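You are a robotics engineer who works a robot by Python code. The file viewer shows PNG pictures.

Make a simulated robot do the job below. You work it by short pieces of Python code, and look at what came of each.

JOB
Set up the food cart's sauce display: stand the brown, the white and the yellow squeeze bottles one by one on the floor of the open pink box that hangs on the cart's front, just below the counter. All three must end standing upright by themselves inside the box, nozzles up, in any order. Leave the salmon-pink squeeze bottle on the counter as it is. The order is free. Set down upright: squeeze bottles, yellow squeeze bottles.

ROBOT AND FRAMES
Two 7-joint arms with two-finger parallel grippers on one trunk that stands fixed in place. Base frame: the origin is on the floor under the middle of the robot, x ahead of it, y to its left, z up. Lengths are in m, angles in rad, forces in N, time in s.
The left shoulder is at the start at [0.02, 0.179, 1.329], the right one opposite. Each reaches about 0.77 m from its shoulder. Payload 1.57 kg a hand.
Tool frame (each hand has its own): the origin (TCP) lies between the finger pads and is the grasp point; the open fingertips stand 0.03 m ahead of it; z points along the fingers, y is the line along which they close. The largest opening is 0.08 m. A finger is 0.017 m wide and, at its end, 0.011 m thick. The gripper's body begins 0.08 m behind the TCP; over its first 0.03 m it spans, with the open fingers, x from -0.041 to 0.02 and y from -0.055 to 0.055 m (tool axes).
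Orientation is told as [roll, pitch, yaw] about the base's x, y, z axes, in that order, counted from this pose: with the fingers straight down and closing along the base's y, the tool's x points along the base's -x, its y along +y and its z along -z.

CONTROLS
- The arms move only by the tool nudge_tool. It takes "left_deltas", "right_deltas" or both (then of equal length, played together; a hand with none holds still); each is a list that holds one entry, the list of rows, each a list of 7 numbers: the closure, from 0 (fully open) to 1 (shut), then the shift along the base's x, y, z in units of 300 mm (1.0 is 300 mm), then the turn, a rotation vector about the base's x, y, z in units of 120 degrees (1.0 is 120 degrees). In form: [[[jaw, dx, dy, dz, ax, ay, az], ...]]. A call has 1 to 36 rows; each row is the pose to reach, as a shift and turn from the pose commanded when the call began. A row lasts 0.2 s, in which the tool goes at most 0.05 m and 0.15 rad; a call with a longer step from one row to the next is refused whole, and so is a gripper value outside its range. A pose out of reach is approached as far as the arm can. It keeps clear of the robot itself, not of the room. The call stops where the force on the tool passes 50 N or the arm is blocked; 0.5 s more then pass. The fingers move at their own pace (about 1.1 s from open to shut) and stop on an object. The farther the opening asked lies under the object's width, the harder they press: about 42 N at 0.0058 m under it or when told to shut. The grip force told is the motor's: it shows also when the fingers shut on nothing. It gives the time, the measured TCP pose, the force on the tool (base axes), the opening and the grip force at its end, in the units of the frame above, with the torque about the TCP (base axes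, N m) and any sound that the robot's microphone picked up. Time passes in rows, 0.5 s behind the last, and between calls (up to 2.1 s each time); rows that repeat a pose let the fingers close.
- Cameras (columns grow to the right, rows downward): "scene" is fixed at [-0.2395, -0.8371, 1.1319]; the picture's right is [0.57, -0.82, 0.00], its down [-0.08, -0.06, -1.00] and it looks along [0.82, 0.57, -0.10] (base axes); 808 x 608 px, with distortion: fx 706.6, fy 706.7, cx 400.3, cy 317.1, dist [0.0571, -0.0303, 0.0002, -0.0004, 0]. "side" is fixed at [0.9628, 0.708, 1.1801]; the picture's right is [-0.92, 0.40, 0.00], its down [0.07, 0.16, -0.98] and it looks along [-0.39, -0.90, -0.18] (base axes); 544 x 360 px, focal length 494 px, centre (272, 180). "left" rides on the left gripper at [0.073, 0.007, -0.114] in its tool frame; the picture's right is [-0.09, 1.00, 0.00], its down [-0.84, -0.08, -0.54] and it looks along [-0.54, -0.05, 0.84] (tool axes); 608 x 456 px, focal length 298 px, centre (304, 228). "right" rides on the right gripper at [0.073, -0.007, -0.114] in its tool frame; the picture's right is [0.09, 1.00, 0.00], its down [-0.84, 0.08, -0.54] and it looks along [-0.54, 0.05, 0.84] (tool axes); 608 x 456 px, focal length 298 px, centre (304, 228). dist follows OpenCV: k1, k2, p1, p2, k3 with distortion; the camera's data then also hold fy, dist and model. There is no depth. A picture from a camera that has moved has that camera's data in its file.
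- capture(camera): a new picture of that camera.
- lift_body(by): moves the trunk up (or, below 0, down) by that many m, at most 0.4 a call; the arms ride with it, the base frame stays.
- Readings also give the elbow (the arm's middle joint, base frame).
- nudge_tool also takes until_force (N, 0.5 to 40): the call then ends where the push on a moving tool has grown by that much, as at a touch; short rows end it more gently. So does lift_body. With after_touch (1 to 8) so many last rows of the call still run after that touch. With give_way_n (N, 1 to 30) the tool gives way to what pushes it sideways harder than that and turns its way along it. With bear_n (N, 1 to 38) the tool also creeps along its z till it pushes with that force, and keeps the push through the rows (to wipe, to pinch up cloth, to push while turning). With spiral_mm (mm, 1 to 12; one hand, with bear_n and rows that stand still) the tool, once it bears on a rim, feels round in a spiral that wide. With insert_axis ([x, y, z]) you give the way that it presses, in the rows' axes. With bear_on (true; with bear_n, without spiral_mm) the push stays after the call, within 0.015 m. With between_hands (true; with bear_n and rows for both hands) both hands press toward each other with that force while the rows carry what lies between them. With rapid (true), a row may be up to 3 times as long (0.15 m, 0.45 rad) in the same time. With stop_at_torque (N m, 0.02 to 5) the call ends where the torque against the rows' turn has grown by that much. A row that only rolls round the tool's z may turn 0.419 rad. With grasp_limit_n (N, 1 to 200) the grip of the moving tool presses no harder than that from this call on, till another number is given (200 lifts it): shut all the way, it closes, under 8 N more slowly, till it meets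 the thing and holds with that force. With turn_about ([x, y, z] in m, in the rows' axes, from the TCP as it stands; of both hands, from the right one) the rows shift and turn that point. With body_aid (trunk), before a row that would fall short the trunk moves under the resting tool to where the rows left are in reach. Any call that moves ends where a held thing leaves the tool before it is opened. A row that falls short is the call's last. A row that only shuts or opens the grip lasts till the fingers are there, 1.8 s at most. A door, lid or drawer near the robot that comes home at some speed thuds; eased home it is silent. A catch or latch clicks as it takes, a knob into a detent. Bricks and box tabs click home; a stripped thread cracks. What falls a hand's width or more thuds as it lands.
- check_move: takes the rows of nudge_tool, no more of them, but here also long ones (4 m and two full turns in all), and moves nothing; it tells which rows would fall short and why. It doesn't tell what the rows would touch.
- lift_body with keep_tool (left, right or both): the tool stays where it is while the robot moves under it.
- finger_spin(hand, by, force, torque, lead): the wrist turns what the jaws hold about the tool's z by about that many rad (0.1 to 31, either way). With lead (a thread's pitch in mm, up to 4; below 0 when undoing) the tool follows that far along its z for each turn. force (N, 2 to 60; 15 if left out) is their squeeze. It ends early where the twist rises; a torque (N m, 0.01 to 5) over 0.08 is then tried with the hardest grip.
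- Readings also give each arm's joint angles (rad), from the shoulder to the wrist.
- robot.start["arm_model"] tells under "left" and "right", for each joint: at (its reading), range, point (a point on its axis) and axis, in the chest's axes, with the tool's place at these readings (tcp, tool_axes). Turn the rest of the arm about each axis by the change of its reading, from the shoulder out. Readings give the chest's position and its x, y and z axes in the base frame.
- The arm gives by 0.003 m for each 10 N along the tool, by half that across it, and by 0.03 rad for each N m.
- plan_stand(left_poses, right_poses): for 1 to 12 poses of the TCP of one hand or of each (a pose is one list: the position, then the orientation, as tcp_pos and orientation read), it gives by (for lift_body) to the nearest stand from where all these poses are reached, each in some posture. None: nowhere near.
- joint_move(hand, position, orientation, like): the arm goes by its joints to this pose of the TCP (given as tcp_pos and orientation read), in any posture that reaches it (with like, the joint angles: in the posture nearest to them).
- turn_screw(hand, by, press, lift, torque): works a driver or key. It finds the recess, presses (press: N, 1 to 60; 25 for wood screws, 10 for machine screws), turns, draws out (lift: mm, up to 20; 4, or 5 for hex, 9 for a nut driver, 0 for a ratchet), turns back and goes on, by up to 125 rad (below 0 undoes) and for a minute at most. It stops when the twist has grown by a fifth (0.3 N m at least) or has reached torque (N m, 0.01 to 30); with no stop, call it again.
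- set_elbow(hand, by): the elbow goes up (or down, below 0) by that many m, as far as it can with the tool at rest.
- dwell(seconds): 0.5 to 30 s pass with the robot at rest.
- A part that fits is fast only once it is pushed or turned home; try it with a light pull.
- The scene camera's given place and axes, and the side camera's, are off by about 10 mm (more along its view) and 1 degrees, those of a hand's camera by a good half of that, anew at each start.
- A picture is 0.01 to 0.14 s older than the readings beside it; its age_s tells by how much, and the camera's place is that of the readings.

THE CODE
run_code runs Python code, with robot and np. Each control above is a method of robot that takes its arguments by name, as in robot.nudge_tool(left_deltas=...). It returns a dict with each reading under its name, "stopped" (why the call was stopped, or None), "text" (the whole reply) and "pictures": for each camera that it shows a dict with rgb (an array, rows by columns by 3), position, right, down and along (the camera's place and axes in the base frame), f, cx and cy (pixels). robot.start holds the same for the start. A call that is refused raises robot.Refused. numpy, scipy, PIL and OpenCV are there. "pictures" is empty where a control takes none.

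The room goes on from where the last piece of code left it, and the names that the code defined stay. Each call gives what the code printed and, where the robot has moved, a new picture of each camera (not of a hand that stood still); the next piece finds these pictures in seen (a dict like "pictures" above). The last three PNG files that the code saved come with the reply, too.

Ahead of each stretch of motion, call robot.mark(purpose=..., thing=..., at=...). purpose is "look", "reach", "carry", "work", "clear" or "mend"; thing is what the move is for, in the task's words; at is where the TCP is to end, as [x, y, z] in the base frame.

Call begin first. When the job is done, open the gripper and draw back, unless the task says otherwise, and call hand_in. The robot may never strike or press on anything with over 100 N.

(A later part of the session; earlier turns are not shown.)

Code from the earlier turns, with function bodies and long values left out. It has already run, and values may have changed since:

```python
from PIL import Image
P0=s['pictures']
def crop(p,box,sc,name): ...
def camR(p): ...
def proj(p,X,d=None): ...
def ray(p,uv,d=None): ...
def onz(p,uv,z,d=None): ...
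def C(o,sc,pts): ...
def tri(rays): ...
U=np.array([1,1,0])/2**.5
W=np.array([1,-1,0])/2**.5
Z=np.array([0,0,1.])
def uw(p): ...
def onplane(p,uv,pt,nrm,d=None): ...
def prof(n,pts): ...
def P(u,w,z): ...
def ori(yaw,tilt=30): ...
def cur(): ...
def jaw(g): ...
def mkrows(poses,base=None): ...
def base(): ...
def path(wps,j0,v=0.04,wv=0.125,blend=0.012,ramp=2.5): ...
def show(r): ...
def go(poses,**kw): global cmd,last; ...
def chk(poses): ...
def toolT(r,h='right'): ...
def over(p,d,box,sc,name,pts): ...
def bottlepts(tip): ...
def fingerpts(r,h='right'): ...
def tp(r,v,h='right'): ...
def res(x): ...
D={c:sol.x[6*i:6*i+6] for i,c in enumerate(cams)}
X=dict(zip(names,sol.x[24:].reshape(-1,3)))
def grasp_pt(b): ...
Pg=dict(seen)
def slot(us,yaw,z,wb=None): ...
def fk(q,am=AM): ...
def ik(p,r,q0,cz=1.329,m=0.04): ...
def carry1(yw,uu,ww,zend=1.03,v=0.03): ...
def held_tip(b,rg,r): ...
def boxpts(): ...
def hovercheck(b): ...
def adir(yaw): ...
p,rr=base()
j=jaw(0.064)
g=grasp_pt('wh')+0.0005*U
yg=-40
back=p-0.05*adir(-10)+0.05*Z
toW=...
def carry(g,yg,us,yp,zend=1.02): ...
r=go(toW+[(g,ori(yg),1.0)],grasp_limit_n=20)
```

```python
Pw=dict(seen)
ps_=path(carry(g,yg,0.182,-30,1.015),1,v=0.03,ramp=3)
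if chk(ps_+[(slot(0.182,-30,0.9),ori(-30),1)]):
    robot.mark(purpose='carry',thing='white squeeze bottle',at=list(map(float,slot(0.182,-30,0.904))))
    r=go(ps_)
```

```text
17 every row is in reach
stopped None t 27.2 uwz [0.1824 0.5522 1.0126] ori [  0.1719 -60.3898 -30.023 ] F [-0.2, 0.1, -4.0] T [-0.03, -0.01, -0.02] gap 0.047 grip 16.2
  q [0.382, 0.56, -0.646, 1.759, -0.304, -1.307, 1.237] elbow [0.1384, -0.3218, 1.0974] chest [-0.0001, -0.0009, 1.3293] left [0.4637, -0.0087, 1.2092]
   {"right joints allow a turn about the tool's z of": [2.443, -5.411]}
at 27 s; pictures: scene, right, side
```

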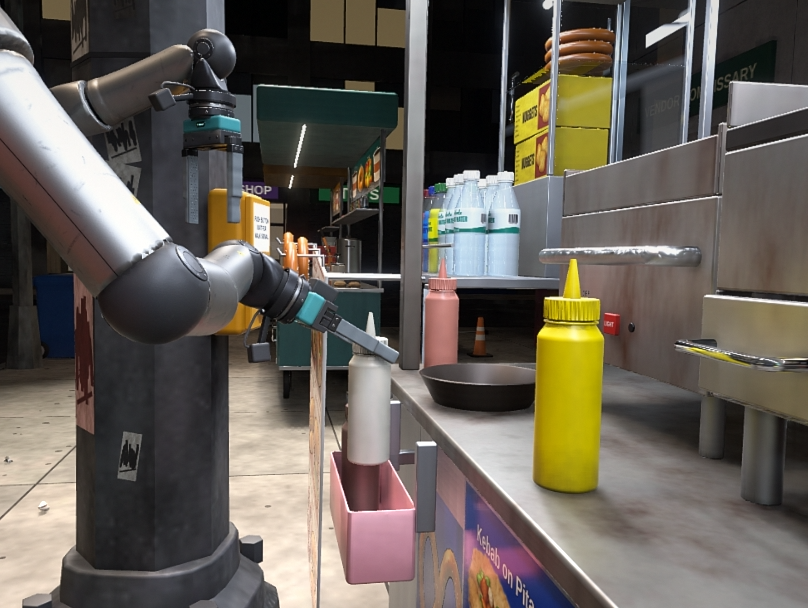

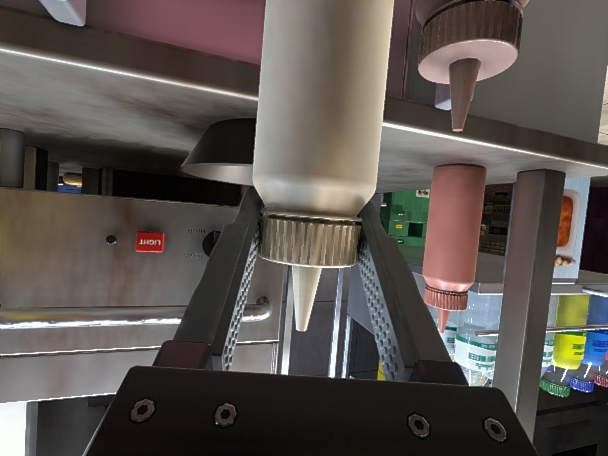

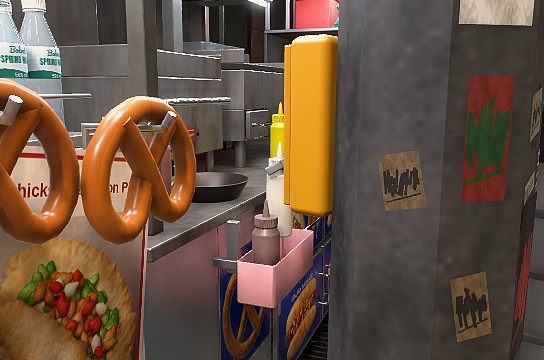

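```python
hovercheck('wh'); print(proj(Pw['right'],X['ye'],D['right']))
```

```text
bottom [0.1814 0.5548 0.8555] tip [0.1815 0.554  1.0575]
[[ 53.3912 319.9077]]
at 27 s; pictures: a.png, b.png
```

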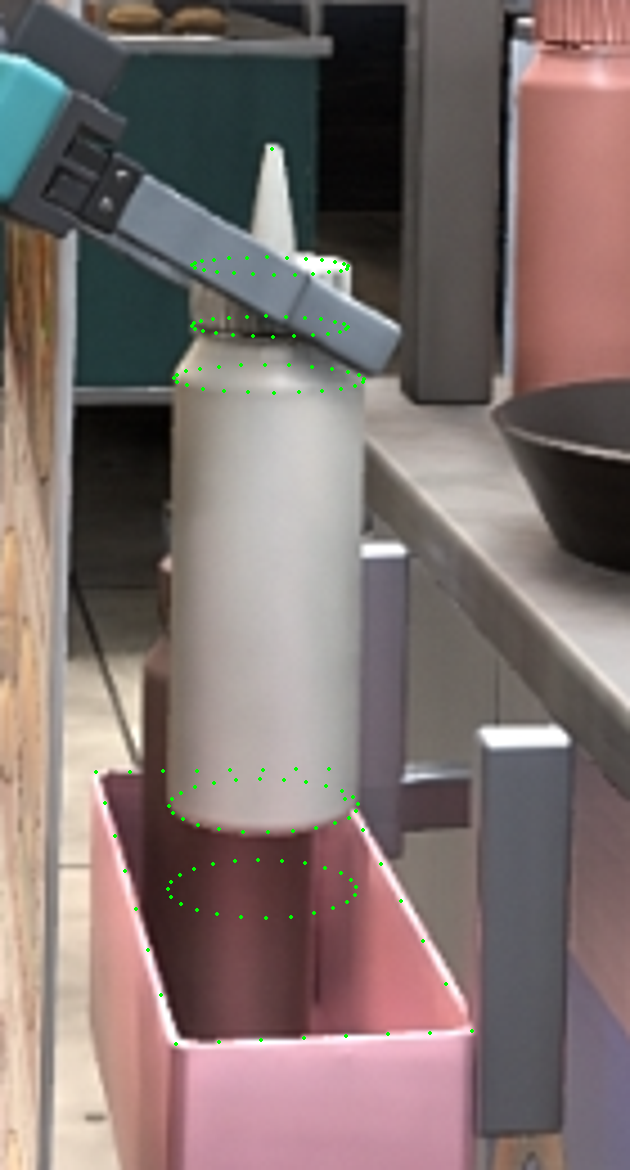

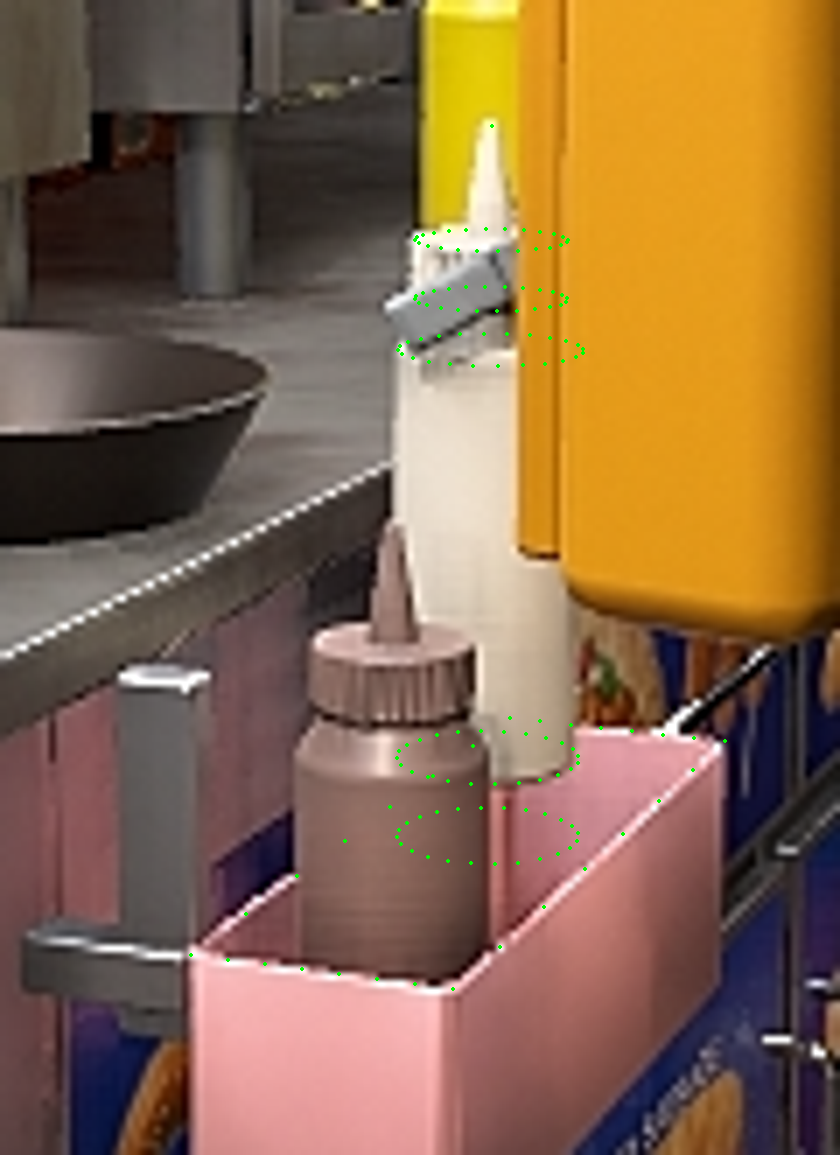

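```python
def lower(us,yp,zf):
    z0=base()[0][2]; zs=list(np.interp([0.06,0.24,0.48,0.70,0.85,0.93,0.97,0.99,1.0],[0,1],[z0,zf]))
    return [(slot(us,yp,z),ori(yp),1) for z in zs]
r=go(lower(0.182,-30,0.905))
```

```text
stopped None t 29.3 uwz [0.1815 0.5529 0.9046] ori [  0.2292 -60.447  -30.0803] F [-0.6, 1.4, -4.1] T [0.01, 0.04, 0.0] gap 0.047 grip 17.2
  q [0.33, 0.45, -0.709, 1.386, -0.511, -1.03, 1.47] elbow [0.1313, -0.2873, 1.0785] chest [0.0007, 0.0, 1.3289] left [0.4638, -0.0086, 1.2092]
   {"right joints allow a turn about the tool's z of": [2.269, -5.585]}
at 29 s; pictures: scene, right, side
```

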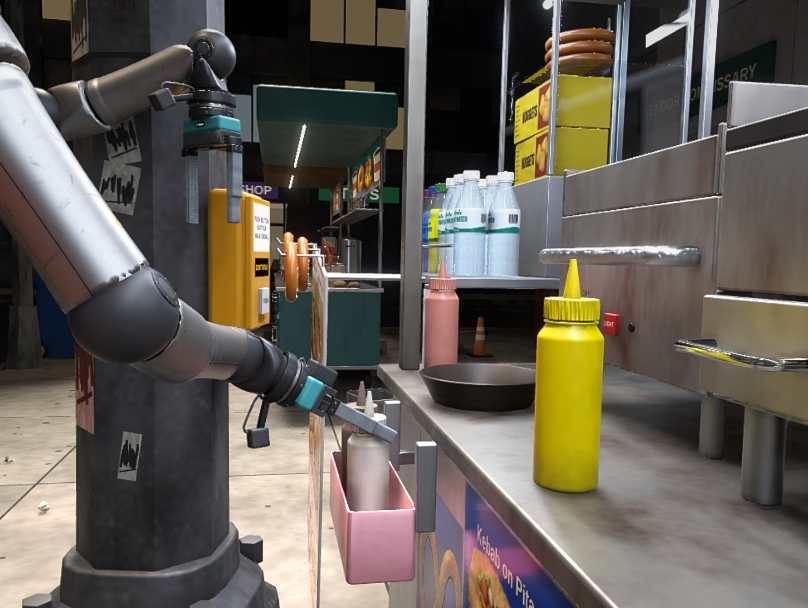

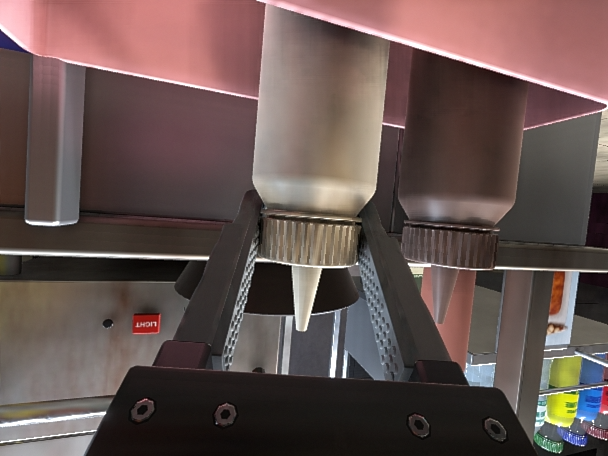

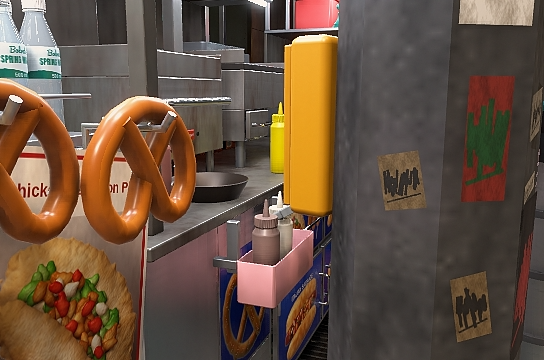

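```python
p,rr=base()
r=go([(p-0.002*Z,rr,1)])
if r['right_force'][2]>-2.4:
    p,rr=base()
    robot.mark(purpose='clear',thing='white squeeze bottle',at=list(map(float,p)))
    r=go([(p,rr,jaw(0.062))])
```

```text
stopped None t 29.7 uwz [0.1808 0.5526 0.9048] ori [  0.1146 -60.447  -29.9657] F [-0.3, 0.9, -1.9] T [0.0, 0.12, -0.05] gap 0.047 grip 16.3
  q [0.332, 0.449, -0.709, 1.381, -0.513, -1.026, 1.471] elbow [0.1313, -0.2873, 1.0785] chest [0.0006, 0.0001, 1.3289] left [0.4637, -0.0086, 1.2093]
   {"right joints allow a turn about the tool's z of": [2.269, -5.585]}
stopped None t 30.3 uwz [0.1814 0.5525 0.9038] ori [  0.0573 -60.2752 -29.9657] F [-0.6, -0.7, 0.1] T [-0.02, 0.0, -0.01] gap 0.0622 grip 0.0
  q [0.332, 0.447, -0.709, 1.375, -0.515, -1.023, 1.473] elbow [0.1304, -0.2892, 1.0803] chest [0.0004, 0.0002, 1.3289] left [0.4635, -0.0085, 1.2093]
   {"right joints allow a turn about the tool's z of": [2.269, -5.585]}
at 30 s; pictures: scene, right, side
```

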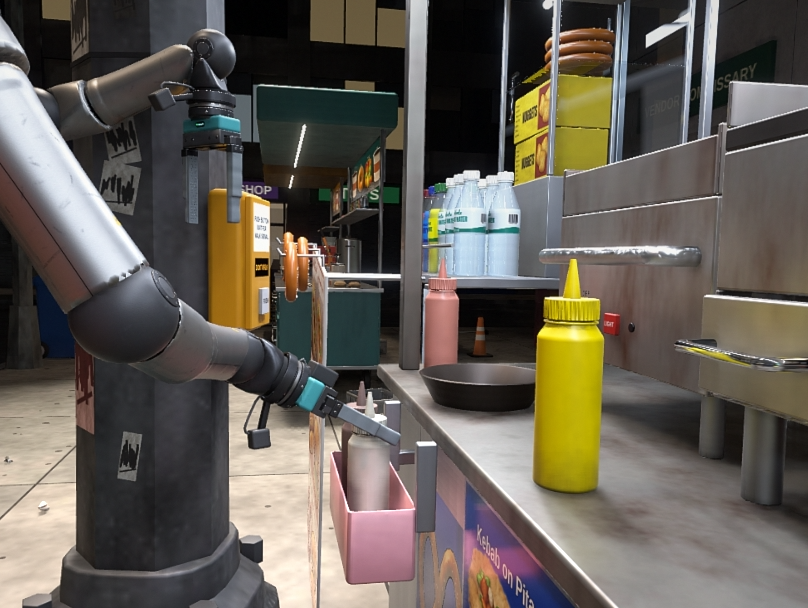

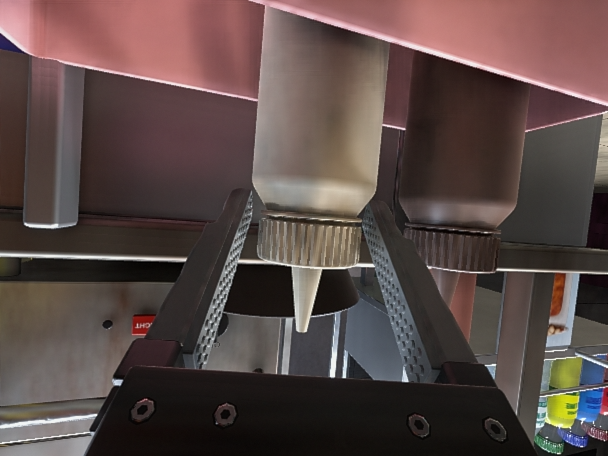

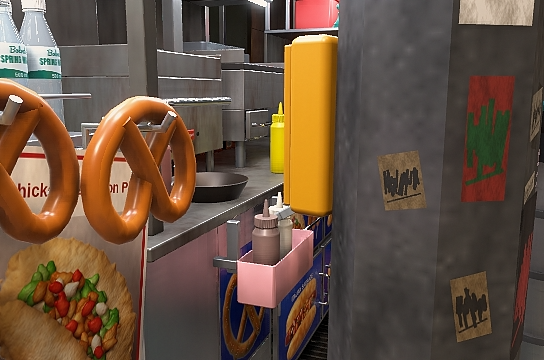

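```python
p,rr=base(); j=jaw(0.062)
g=grasp_pt('ye')-0.001*U; yg=-50; yp=-45; us=0.101
back=p-0.05*adir(-30)+0.055*Z
toY=path([(back,ori(-30),j),(P(-0.02,0.53,1.055),ori(-42),0),(g-0.105*adir(yg)+0.012*Z,ori(yg),0),(g-0.04*adir(yg)+0.003*Z,ori(yg),0),(g,ori(yg),0)],j,v=0.036,ramp=3.5)
if chk(toY+carry(g,yg,us,yp)+[(slot(us,yp,0.9),ori(yp),1)]):
    robot.mark(purpose='reach',thing='yellow squeeze bottle',at=list(map(float,g)))
    r=go(toY+[(g,ori(yg),1.0)],grasp_limit_n=20); rg=r
```

```text
25 every row is in reach
stopped None t 36.7 uwz [-0.1748  0.6855  1.0904] ori [  0.0573 -60.046  -50.0765] F [0.3, 1.7, 0.3] T [0.01, 0.03, 0.02] gap 0.0471 grip 20.2
  q [-0.653, 1.152, 0.51, 1.817, 0.213, -0.951, 1.29] elbow [-0.0247, -0.4521, 1.2295] chest [0.0004, 0.0002, 1.3287] left [0.4635, -0.0084, 1.2093]
   {"right joints allow a turn about the tool's z of": [5.934, -4.538]}
at 37 s; pictures: scene, right, side
```

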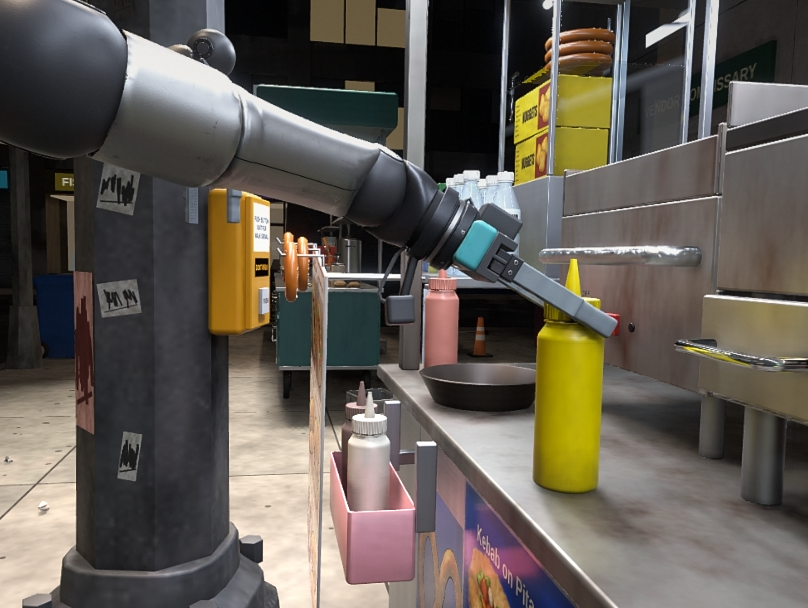

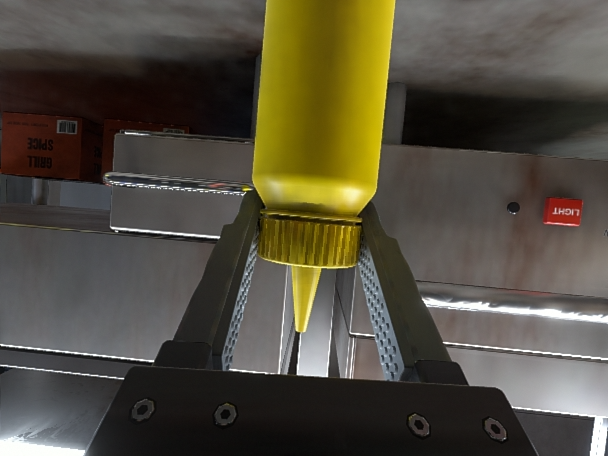

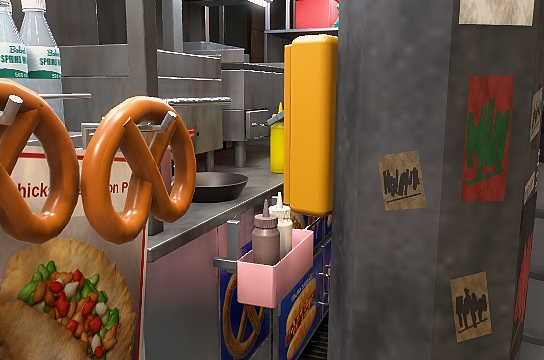

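```python
ps_=path([(g+0.03*Z-0.004*W,ori(yg),1),(P(us-0.07,0.555,1.118),ori(yp),1),(slot(us-0.003,yp,1.095,0.554),ori(yp),1),(slot(us,yp,1.015),ori(yp),1)],1,v=0.03,ramp=3)
if chk(ps_+[(slot(us,yp,0.9),ori(yp),1)]):
    robot.mark(purpose='carry',thing='yellow squeeze bottle',at=list(map(float,slot(us,yp,0.904))))
    r=go(ps_)
```

```text
19 every row is in reach
stopped None t 40.7 uwz [0.1015 0.5506 1.0135] ori [  0.     -60.2752 -44.8626] F [0.2, -0.3, -4.8] T [0.01, -0.02, -0.01] gap 0.0471 grip 20.6
  q [0.321, 0.693, -0.67, 1.881, -0.307, -1.557, 1.447] elbow [0.1171, -0.3535, 1.112] chest [0.0007, 0.0001, 1.3287] left [0.4638, -0.0086, 1.2092]
   {"right joints allow a turn about the tool's z of": [2.269, -5.585]}
at 41 s; pictures: scene, right, side
```

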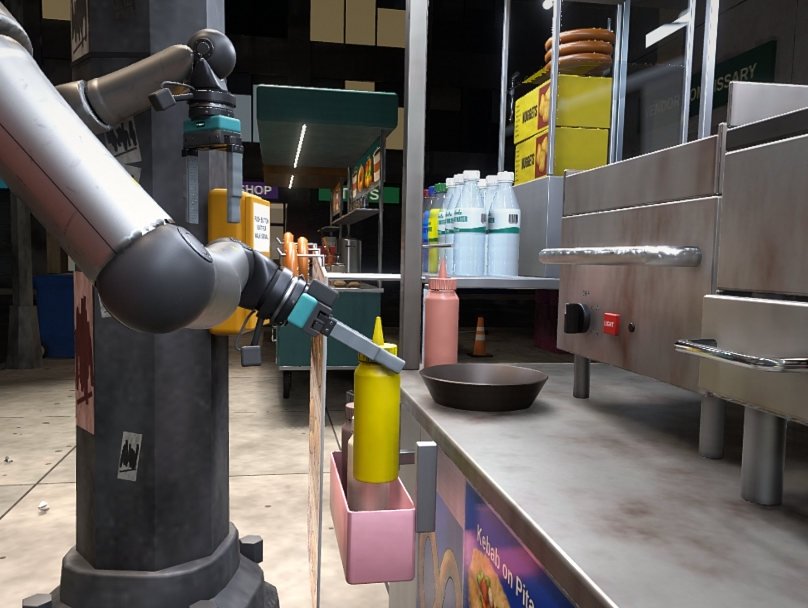

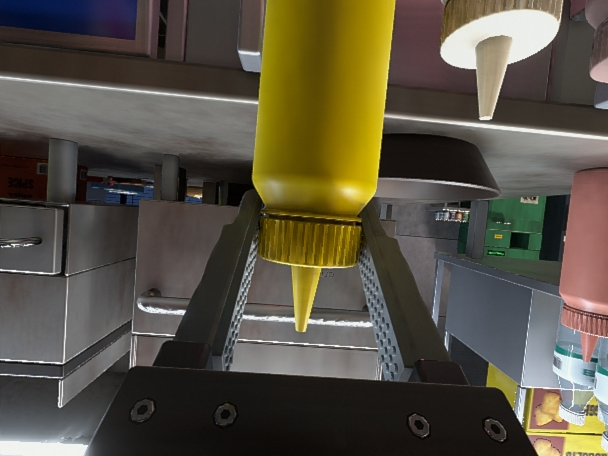

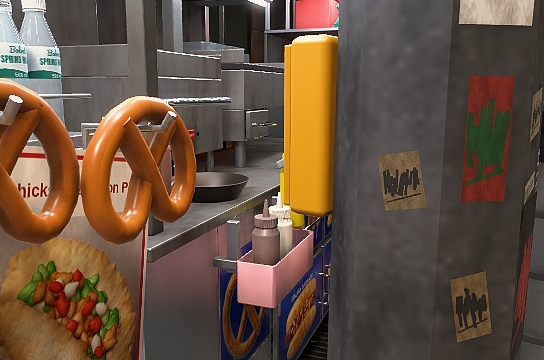

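```python
hovercheck('ye')
```

```text
bottom [0.1011 0.5525 0.855 ] tip [0.1012 0.5517 1.057 ]
at 41 s; pictures: a.png, b.png
```

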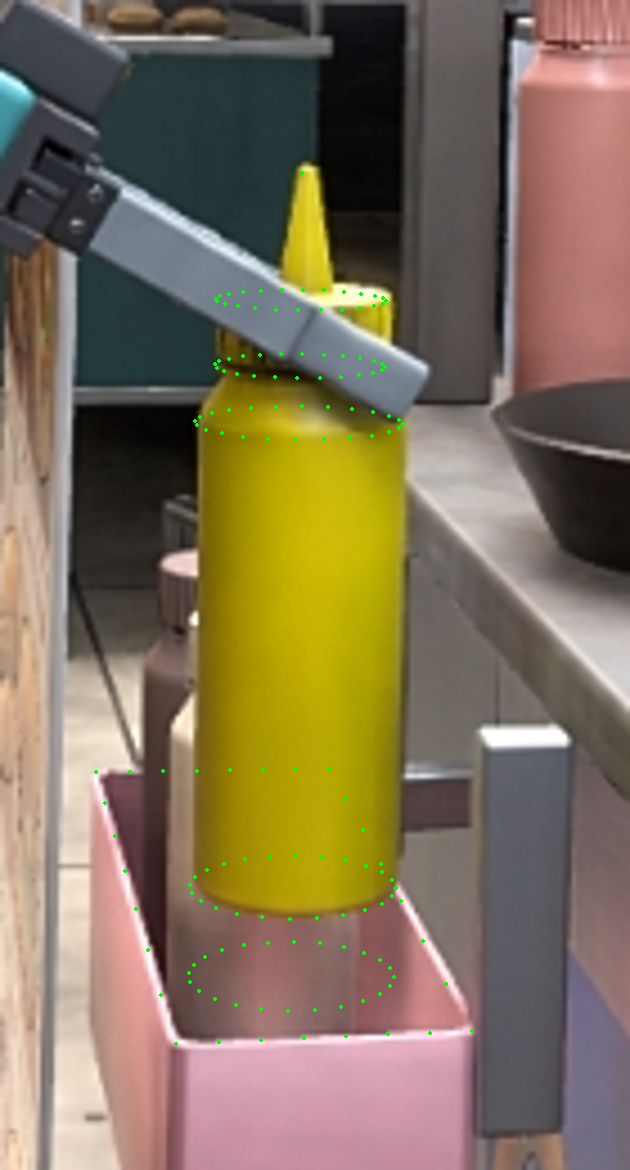

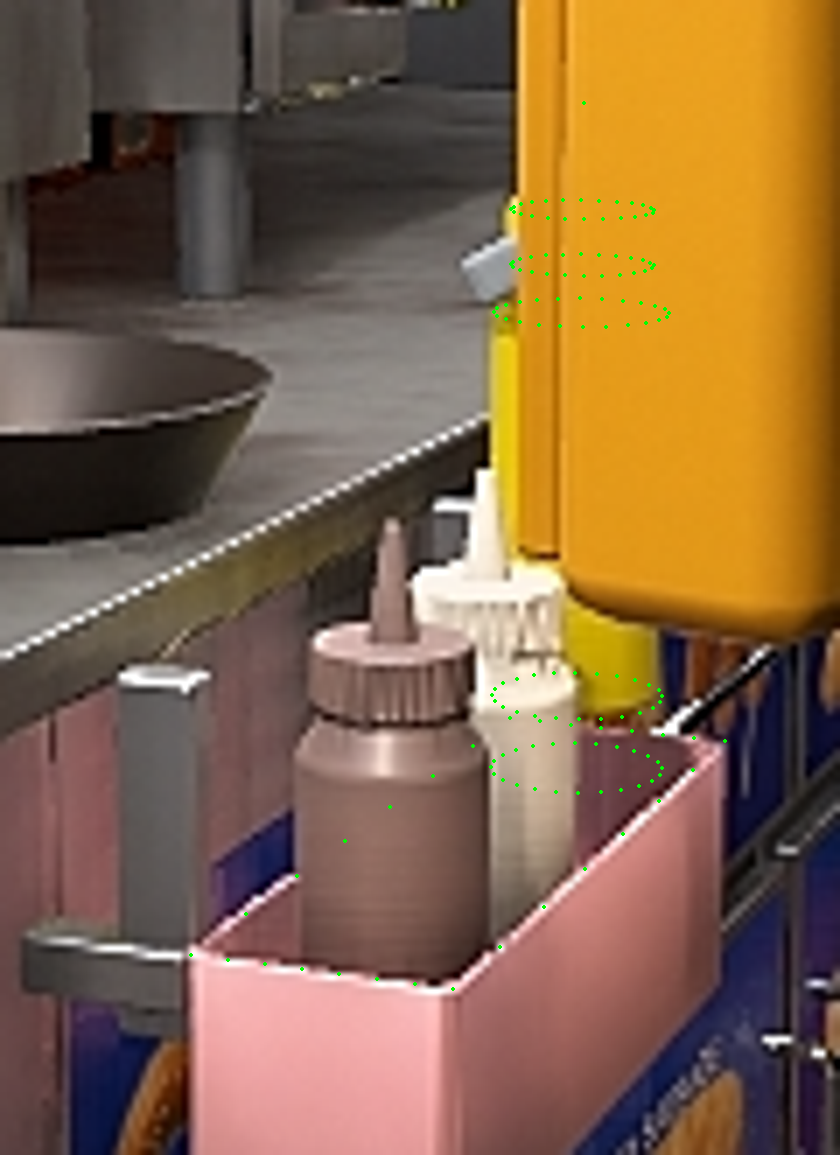

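```python
r=go(lower(us,yp,0.9033))
if not r['stopped'] and r['right_force'][2]>-3.0 and r['right_tcp_pos'][2]<0.908:
    p,rr=base()
    robot.mark(purpose='clear',thing='yellow squeeze bottle',at=list(map(float,p)))
    r=go([(p,rr,jaw(0.062))])
```

```text
stopped None t 42.7 uwz [0.1025 0.5513 0.9036] ori [  0.     -60.447  -44.9772] F [1.1, 0.2, 0.6] T [-0.01, 0.01, 0.01] gap 0.0471 grip 20.9
  q [0.276, 0.564, -0.757, 1.503, -0.476, -1.295, 1.663] elbow [0.109, -0.319, 1.0858] chest [0.0005, 0.0001, 1.3284] left [0.4635, -0.0085, 1.2093]
   {"right joints allow a turn about the tool's z of": [1.92, -5.585]}
stopped None t 43.7 uwz [0.1023 0.5516 0.9038] ori [ -0.1146 -60.2179 -44.9772] F [0.0, -0.3, -0.4] T [-0.01, -0.03, 0.0] gap 0.0621 grip 0.1
  q [0.276, 0.565, -0.754, 1.504, -0.473, -1.295, 1.66] elbow [0.109, -0.319, 1.0858] chest [0.0005, 0.0002, 1.3284] left [0.4635, -0.0085, 1.2093]
   {"right joints allow a turn about the tool's z of": [1.92, -5.585]}
at 44 s; pictures: scene, right, side
```

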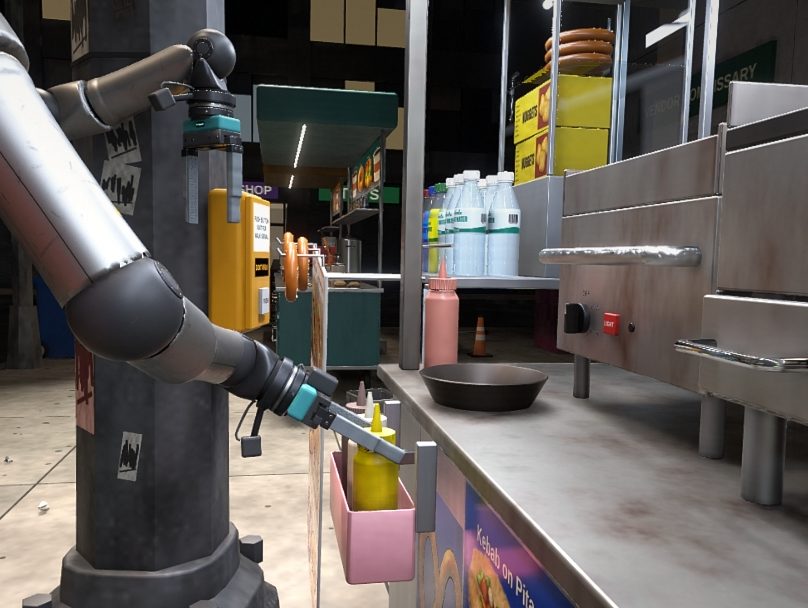

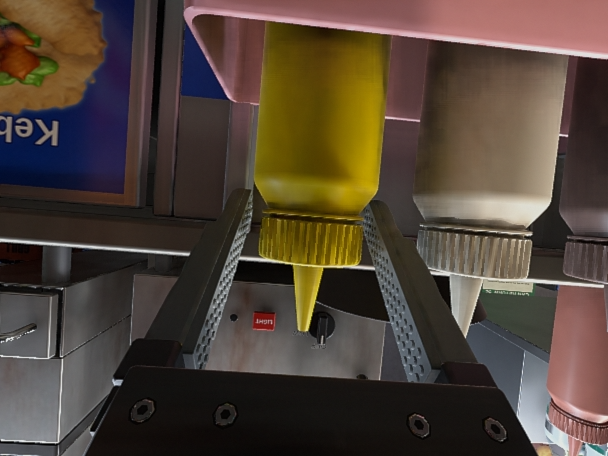

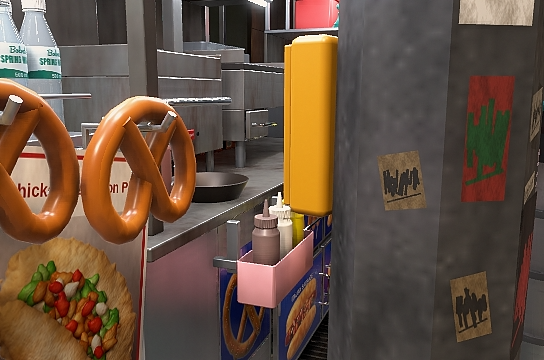

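```python
p,rr=base(); j=jaw(0.062); end=P(0.07,0.44,1.02)
ps_=path([(p-0.055*W+0.05*Z,rr,j),(end,rr,0)],j,v=0.034,ramp=2.5)
if chk(ps_):
    robot.mark(purpose='clear',thing='yellow squeeze bottle',at=list(map(float,end)))
    r=go(ps_)
```

```text
8 every row is in reach
stopped None t 45.6 uwz [0.0706 0.4402 1.0201] ori [  0.4011 -60.3898 -45.0918] F [-0.5, -0.4, 0.4] T [0.0, -0.02, 0.01] gap 0.0783 grip 0.2
  q [0.105, 0.667, -0.75, 2.234, -0.524, -1.824, 1.471] elbow [0.0657, -0.3451, 1.0936] chest [0.0003, 0.0002, 1.3286] left [0.4633, -0.0085, 1.2093]
   {"right joints allow a turn about the tool's z of": [2.094, -5.76]}
at 46 s; pictures: scene, right, side
```

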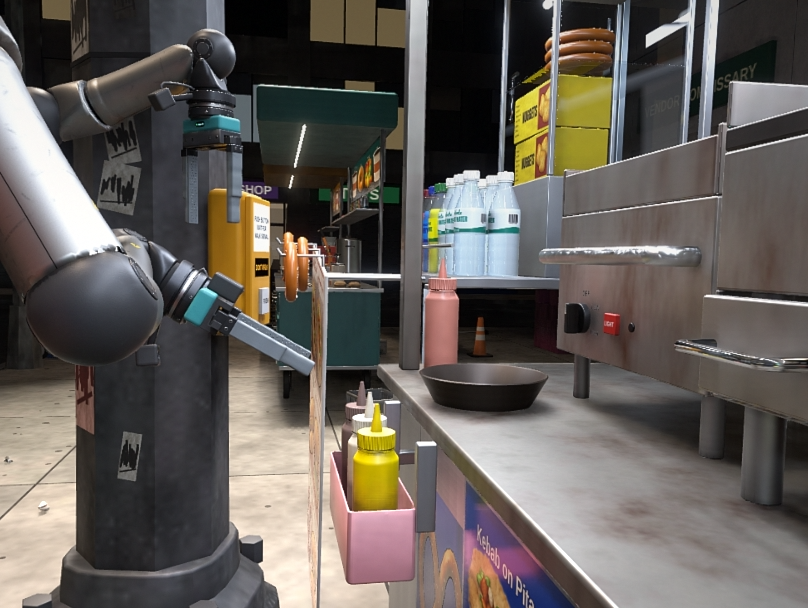

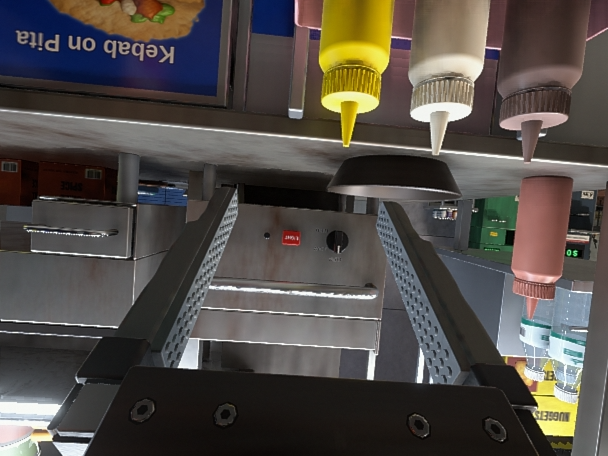

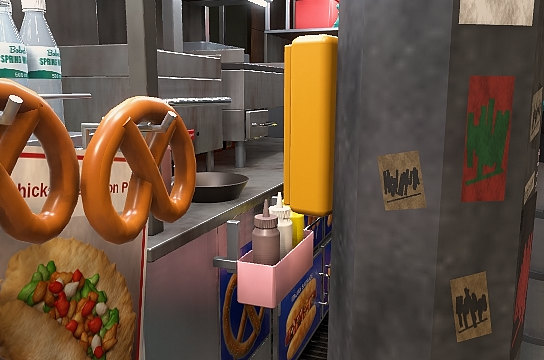

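```python
crop(seen['scene'],(300,240,570,600),3,'a.png')
Image.fromarray(np.asarray(seen['right']['rgb']).astype(np.uint8)).rotate(180).resize((1216,912)).save('b.png')
df=np.abs(seen['scene']['rgb'].astype(int)-P0['scene']['rgb'].astype(int)).max(2)
Image.fromarray(np.clip(df*3,0,255).astype(np.uint8)).save('c.png')
```

```text
at 46 s; pictures: a.png, b.png, c.png
```

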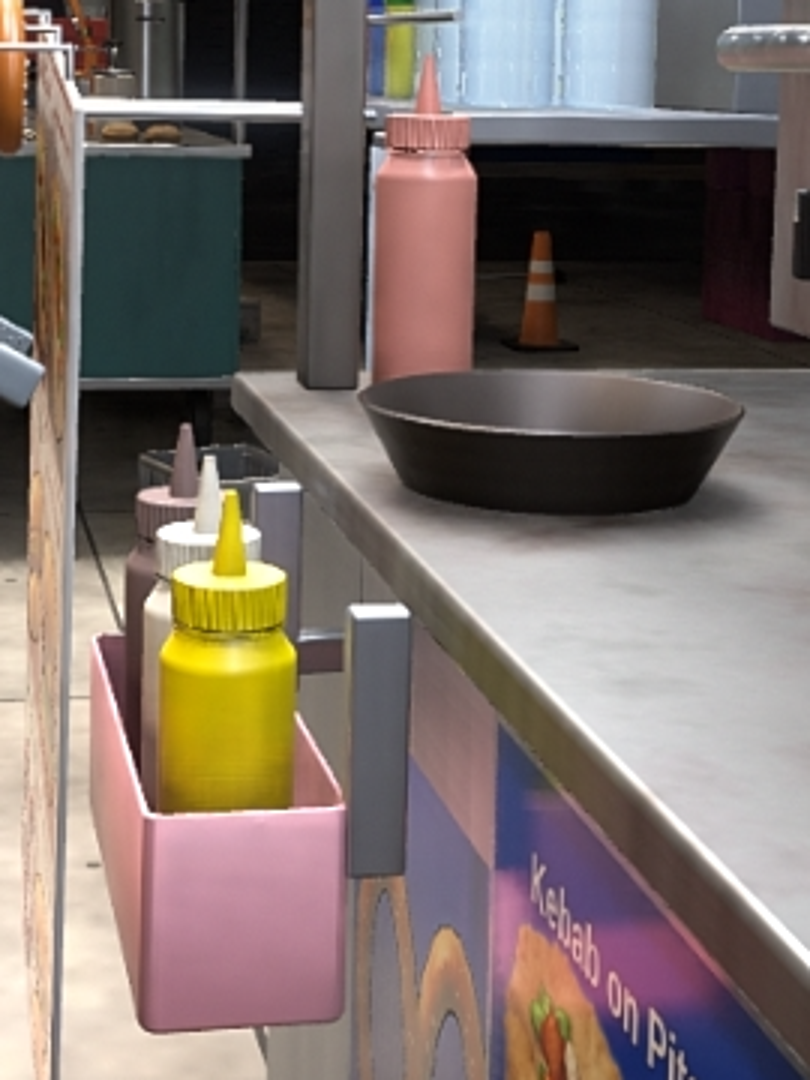

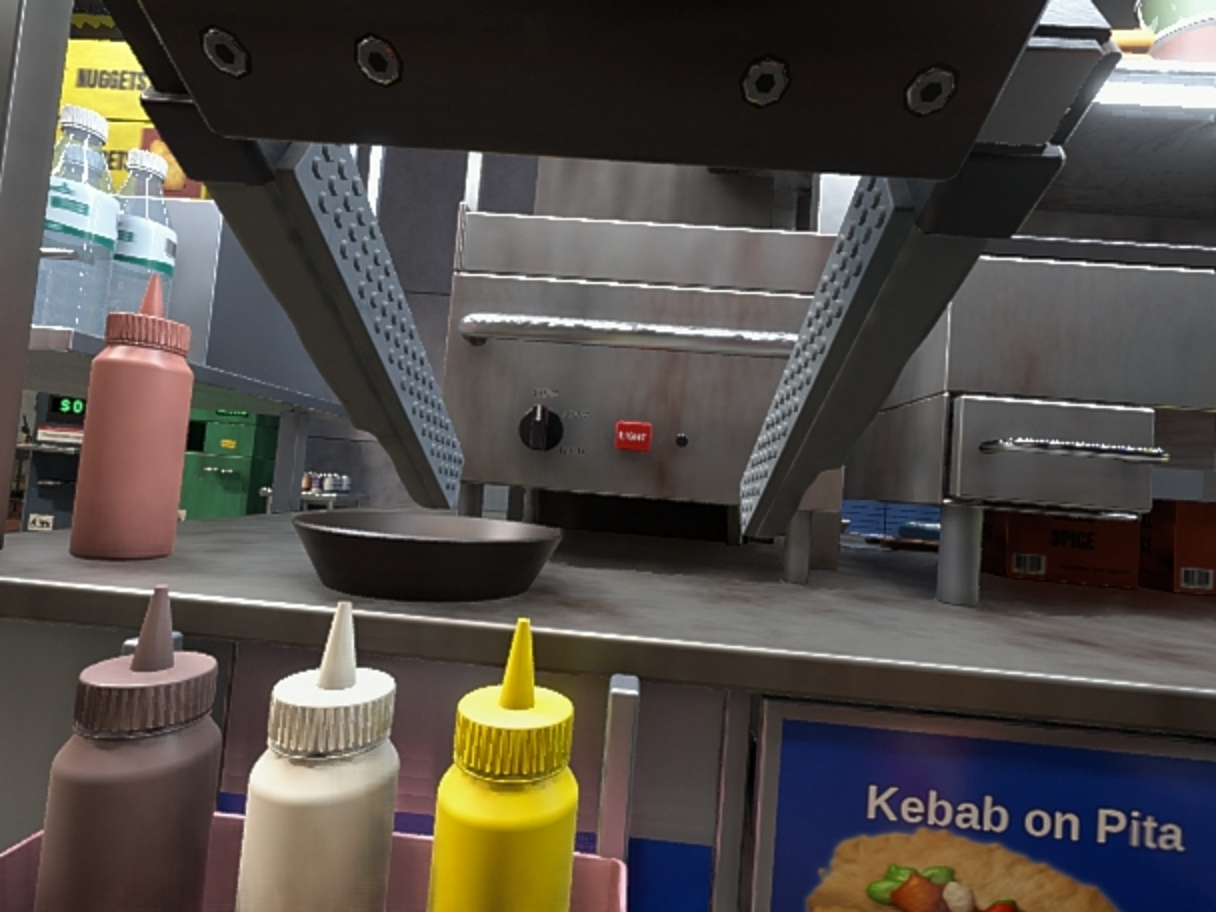

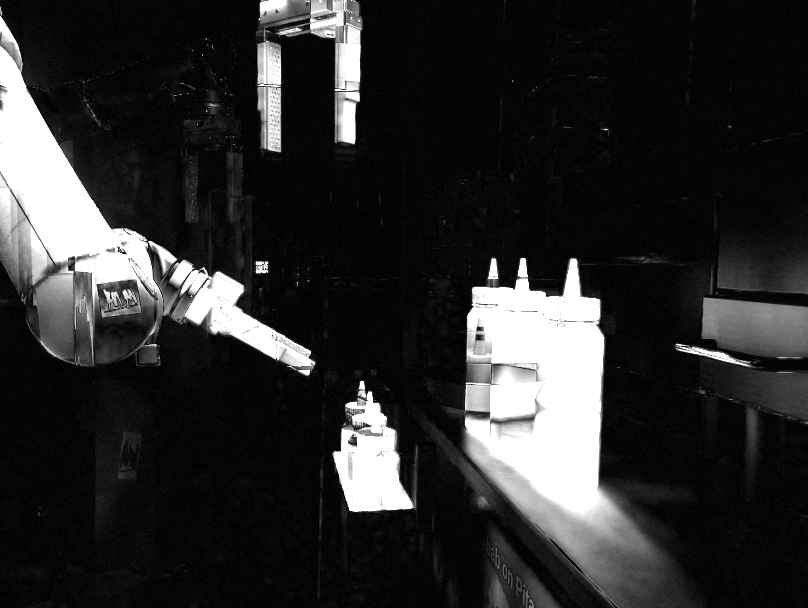

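Request:
hand_in()

```text
Handed in.
```

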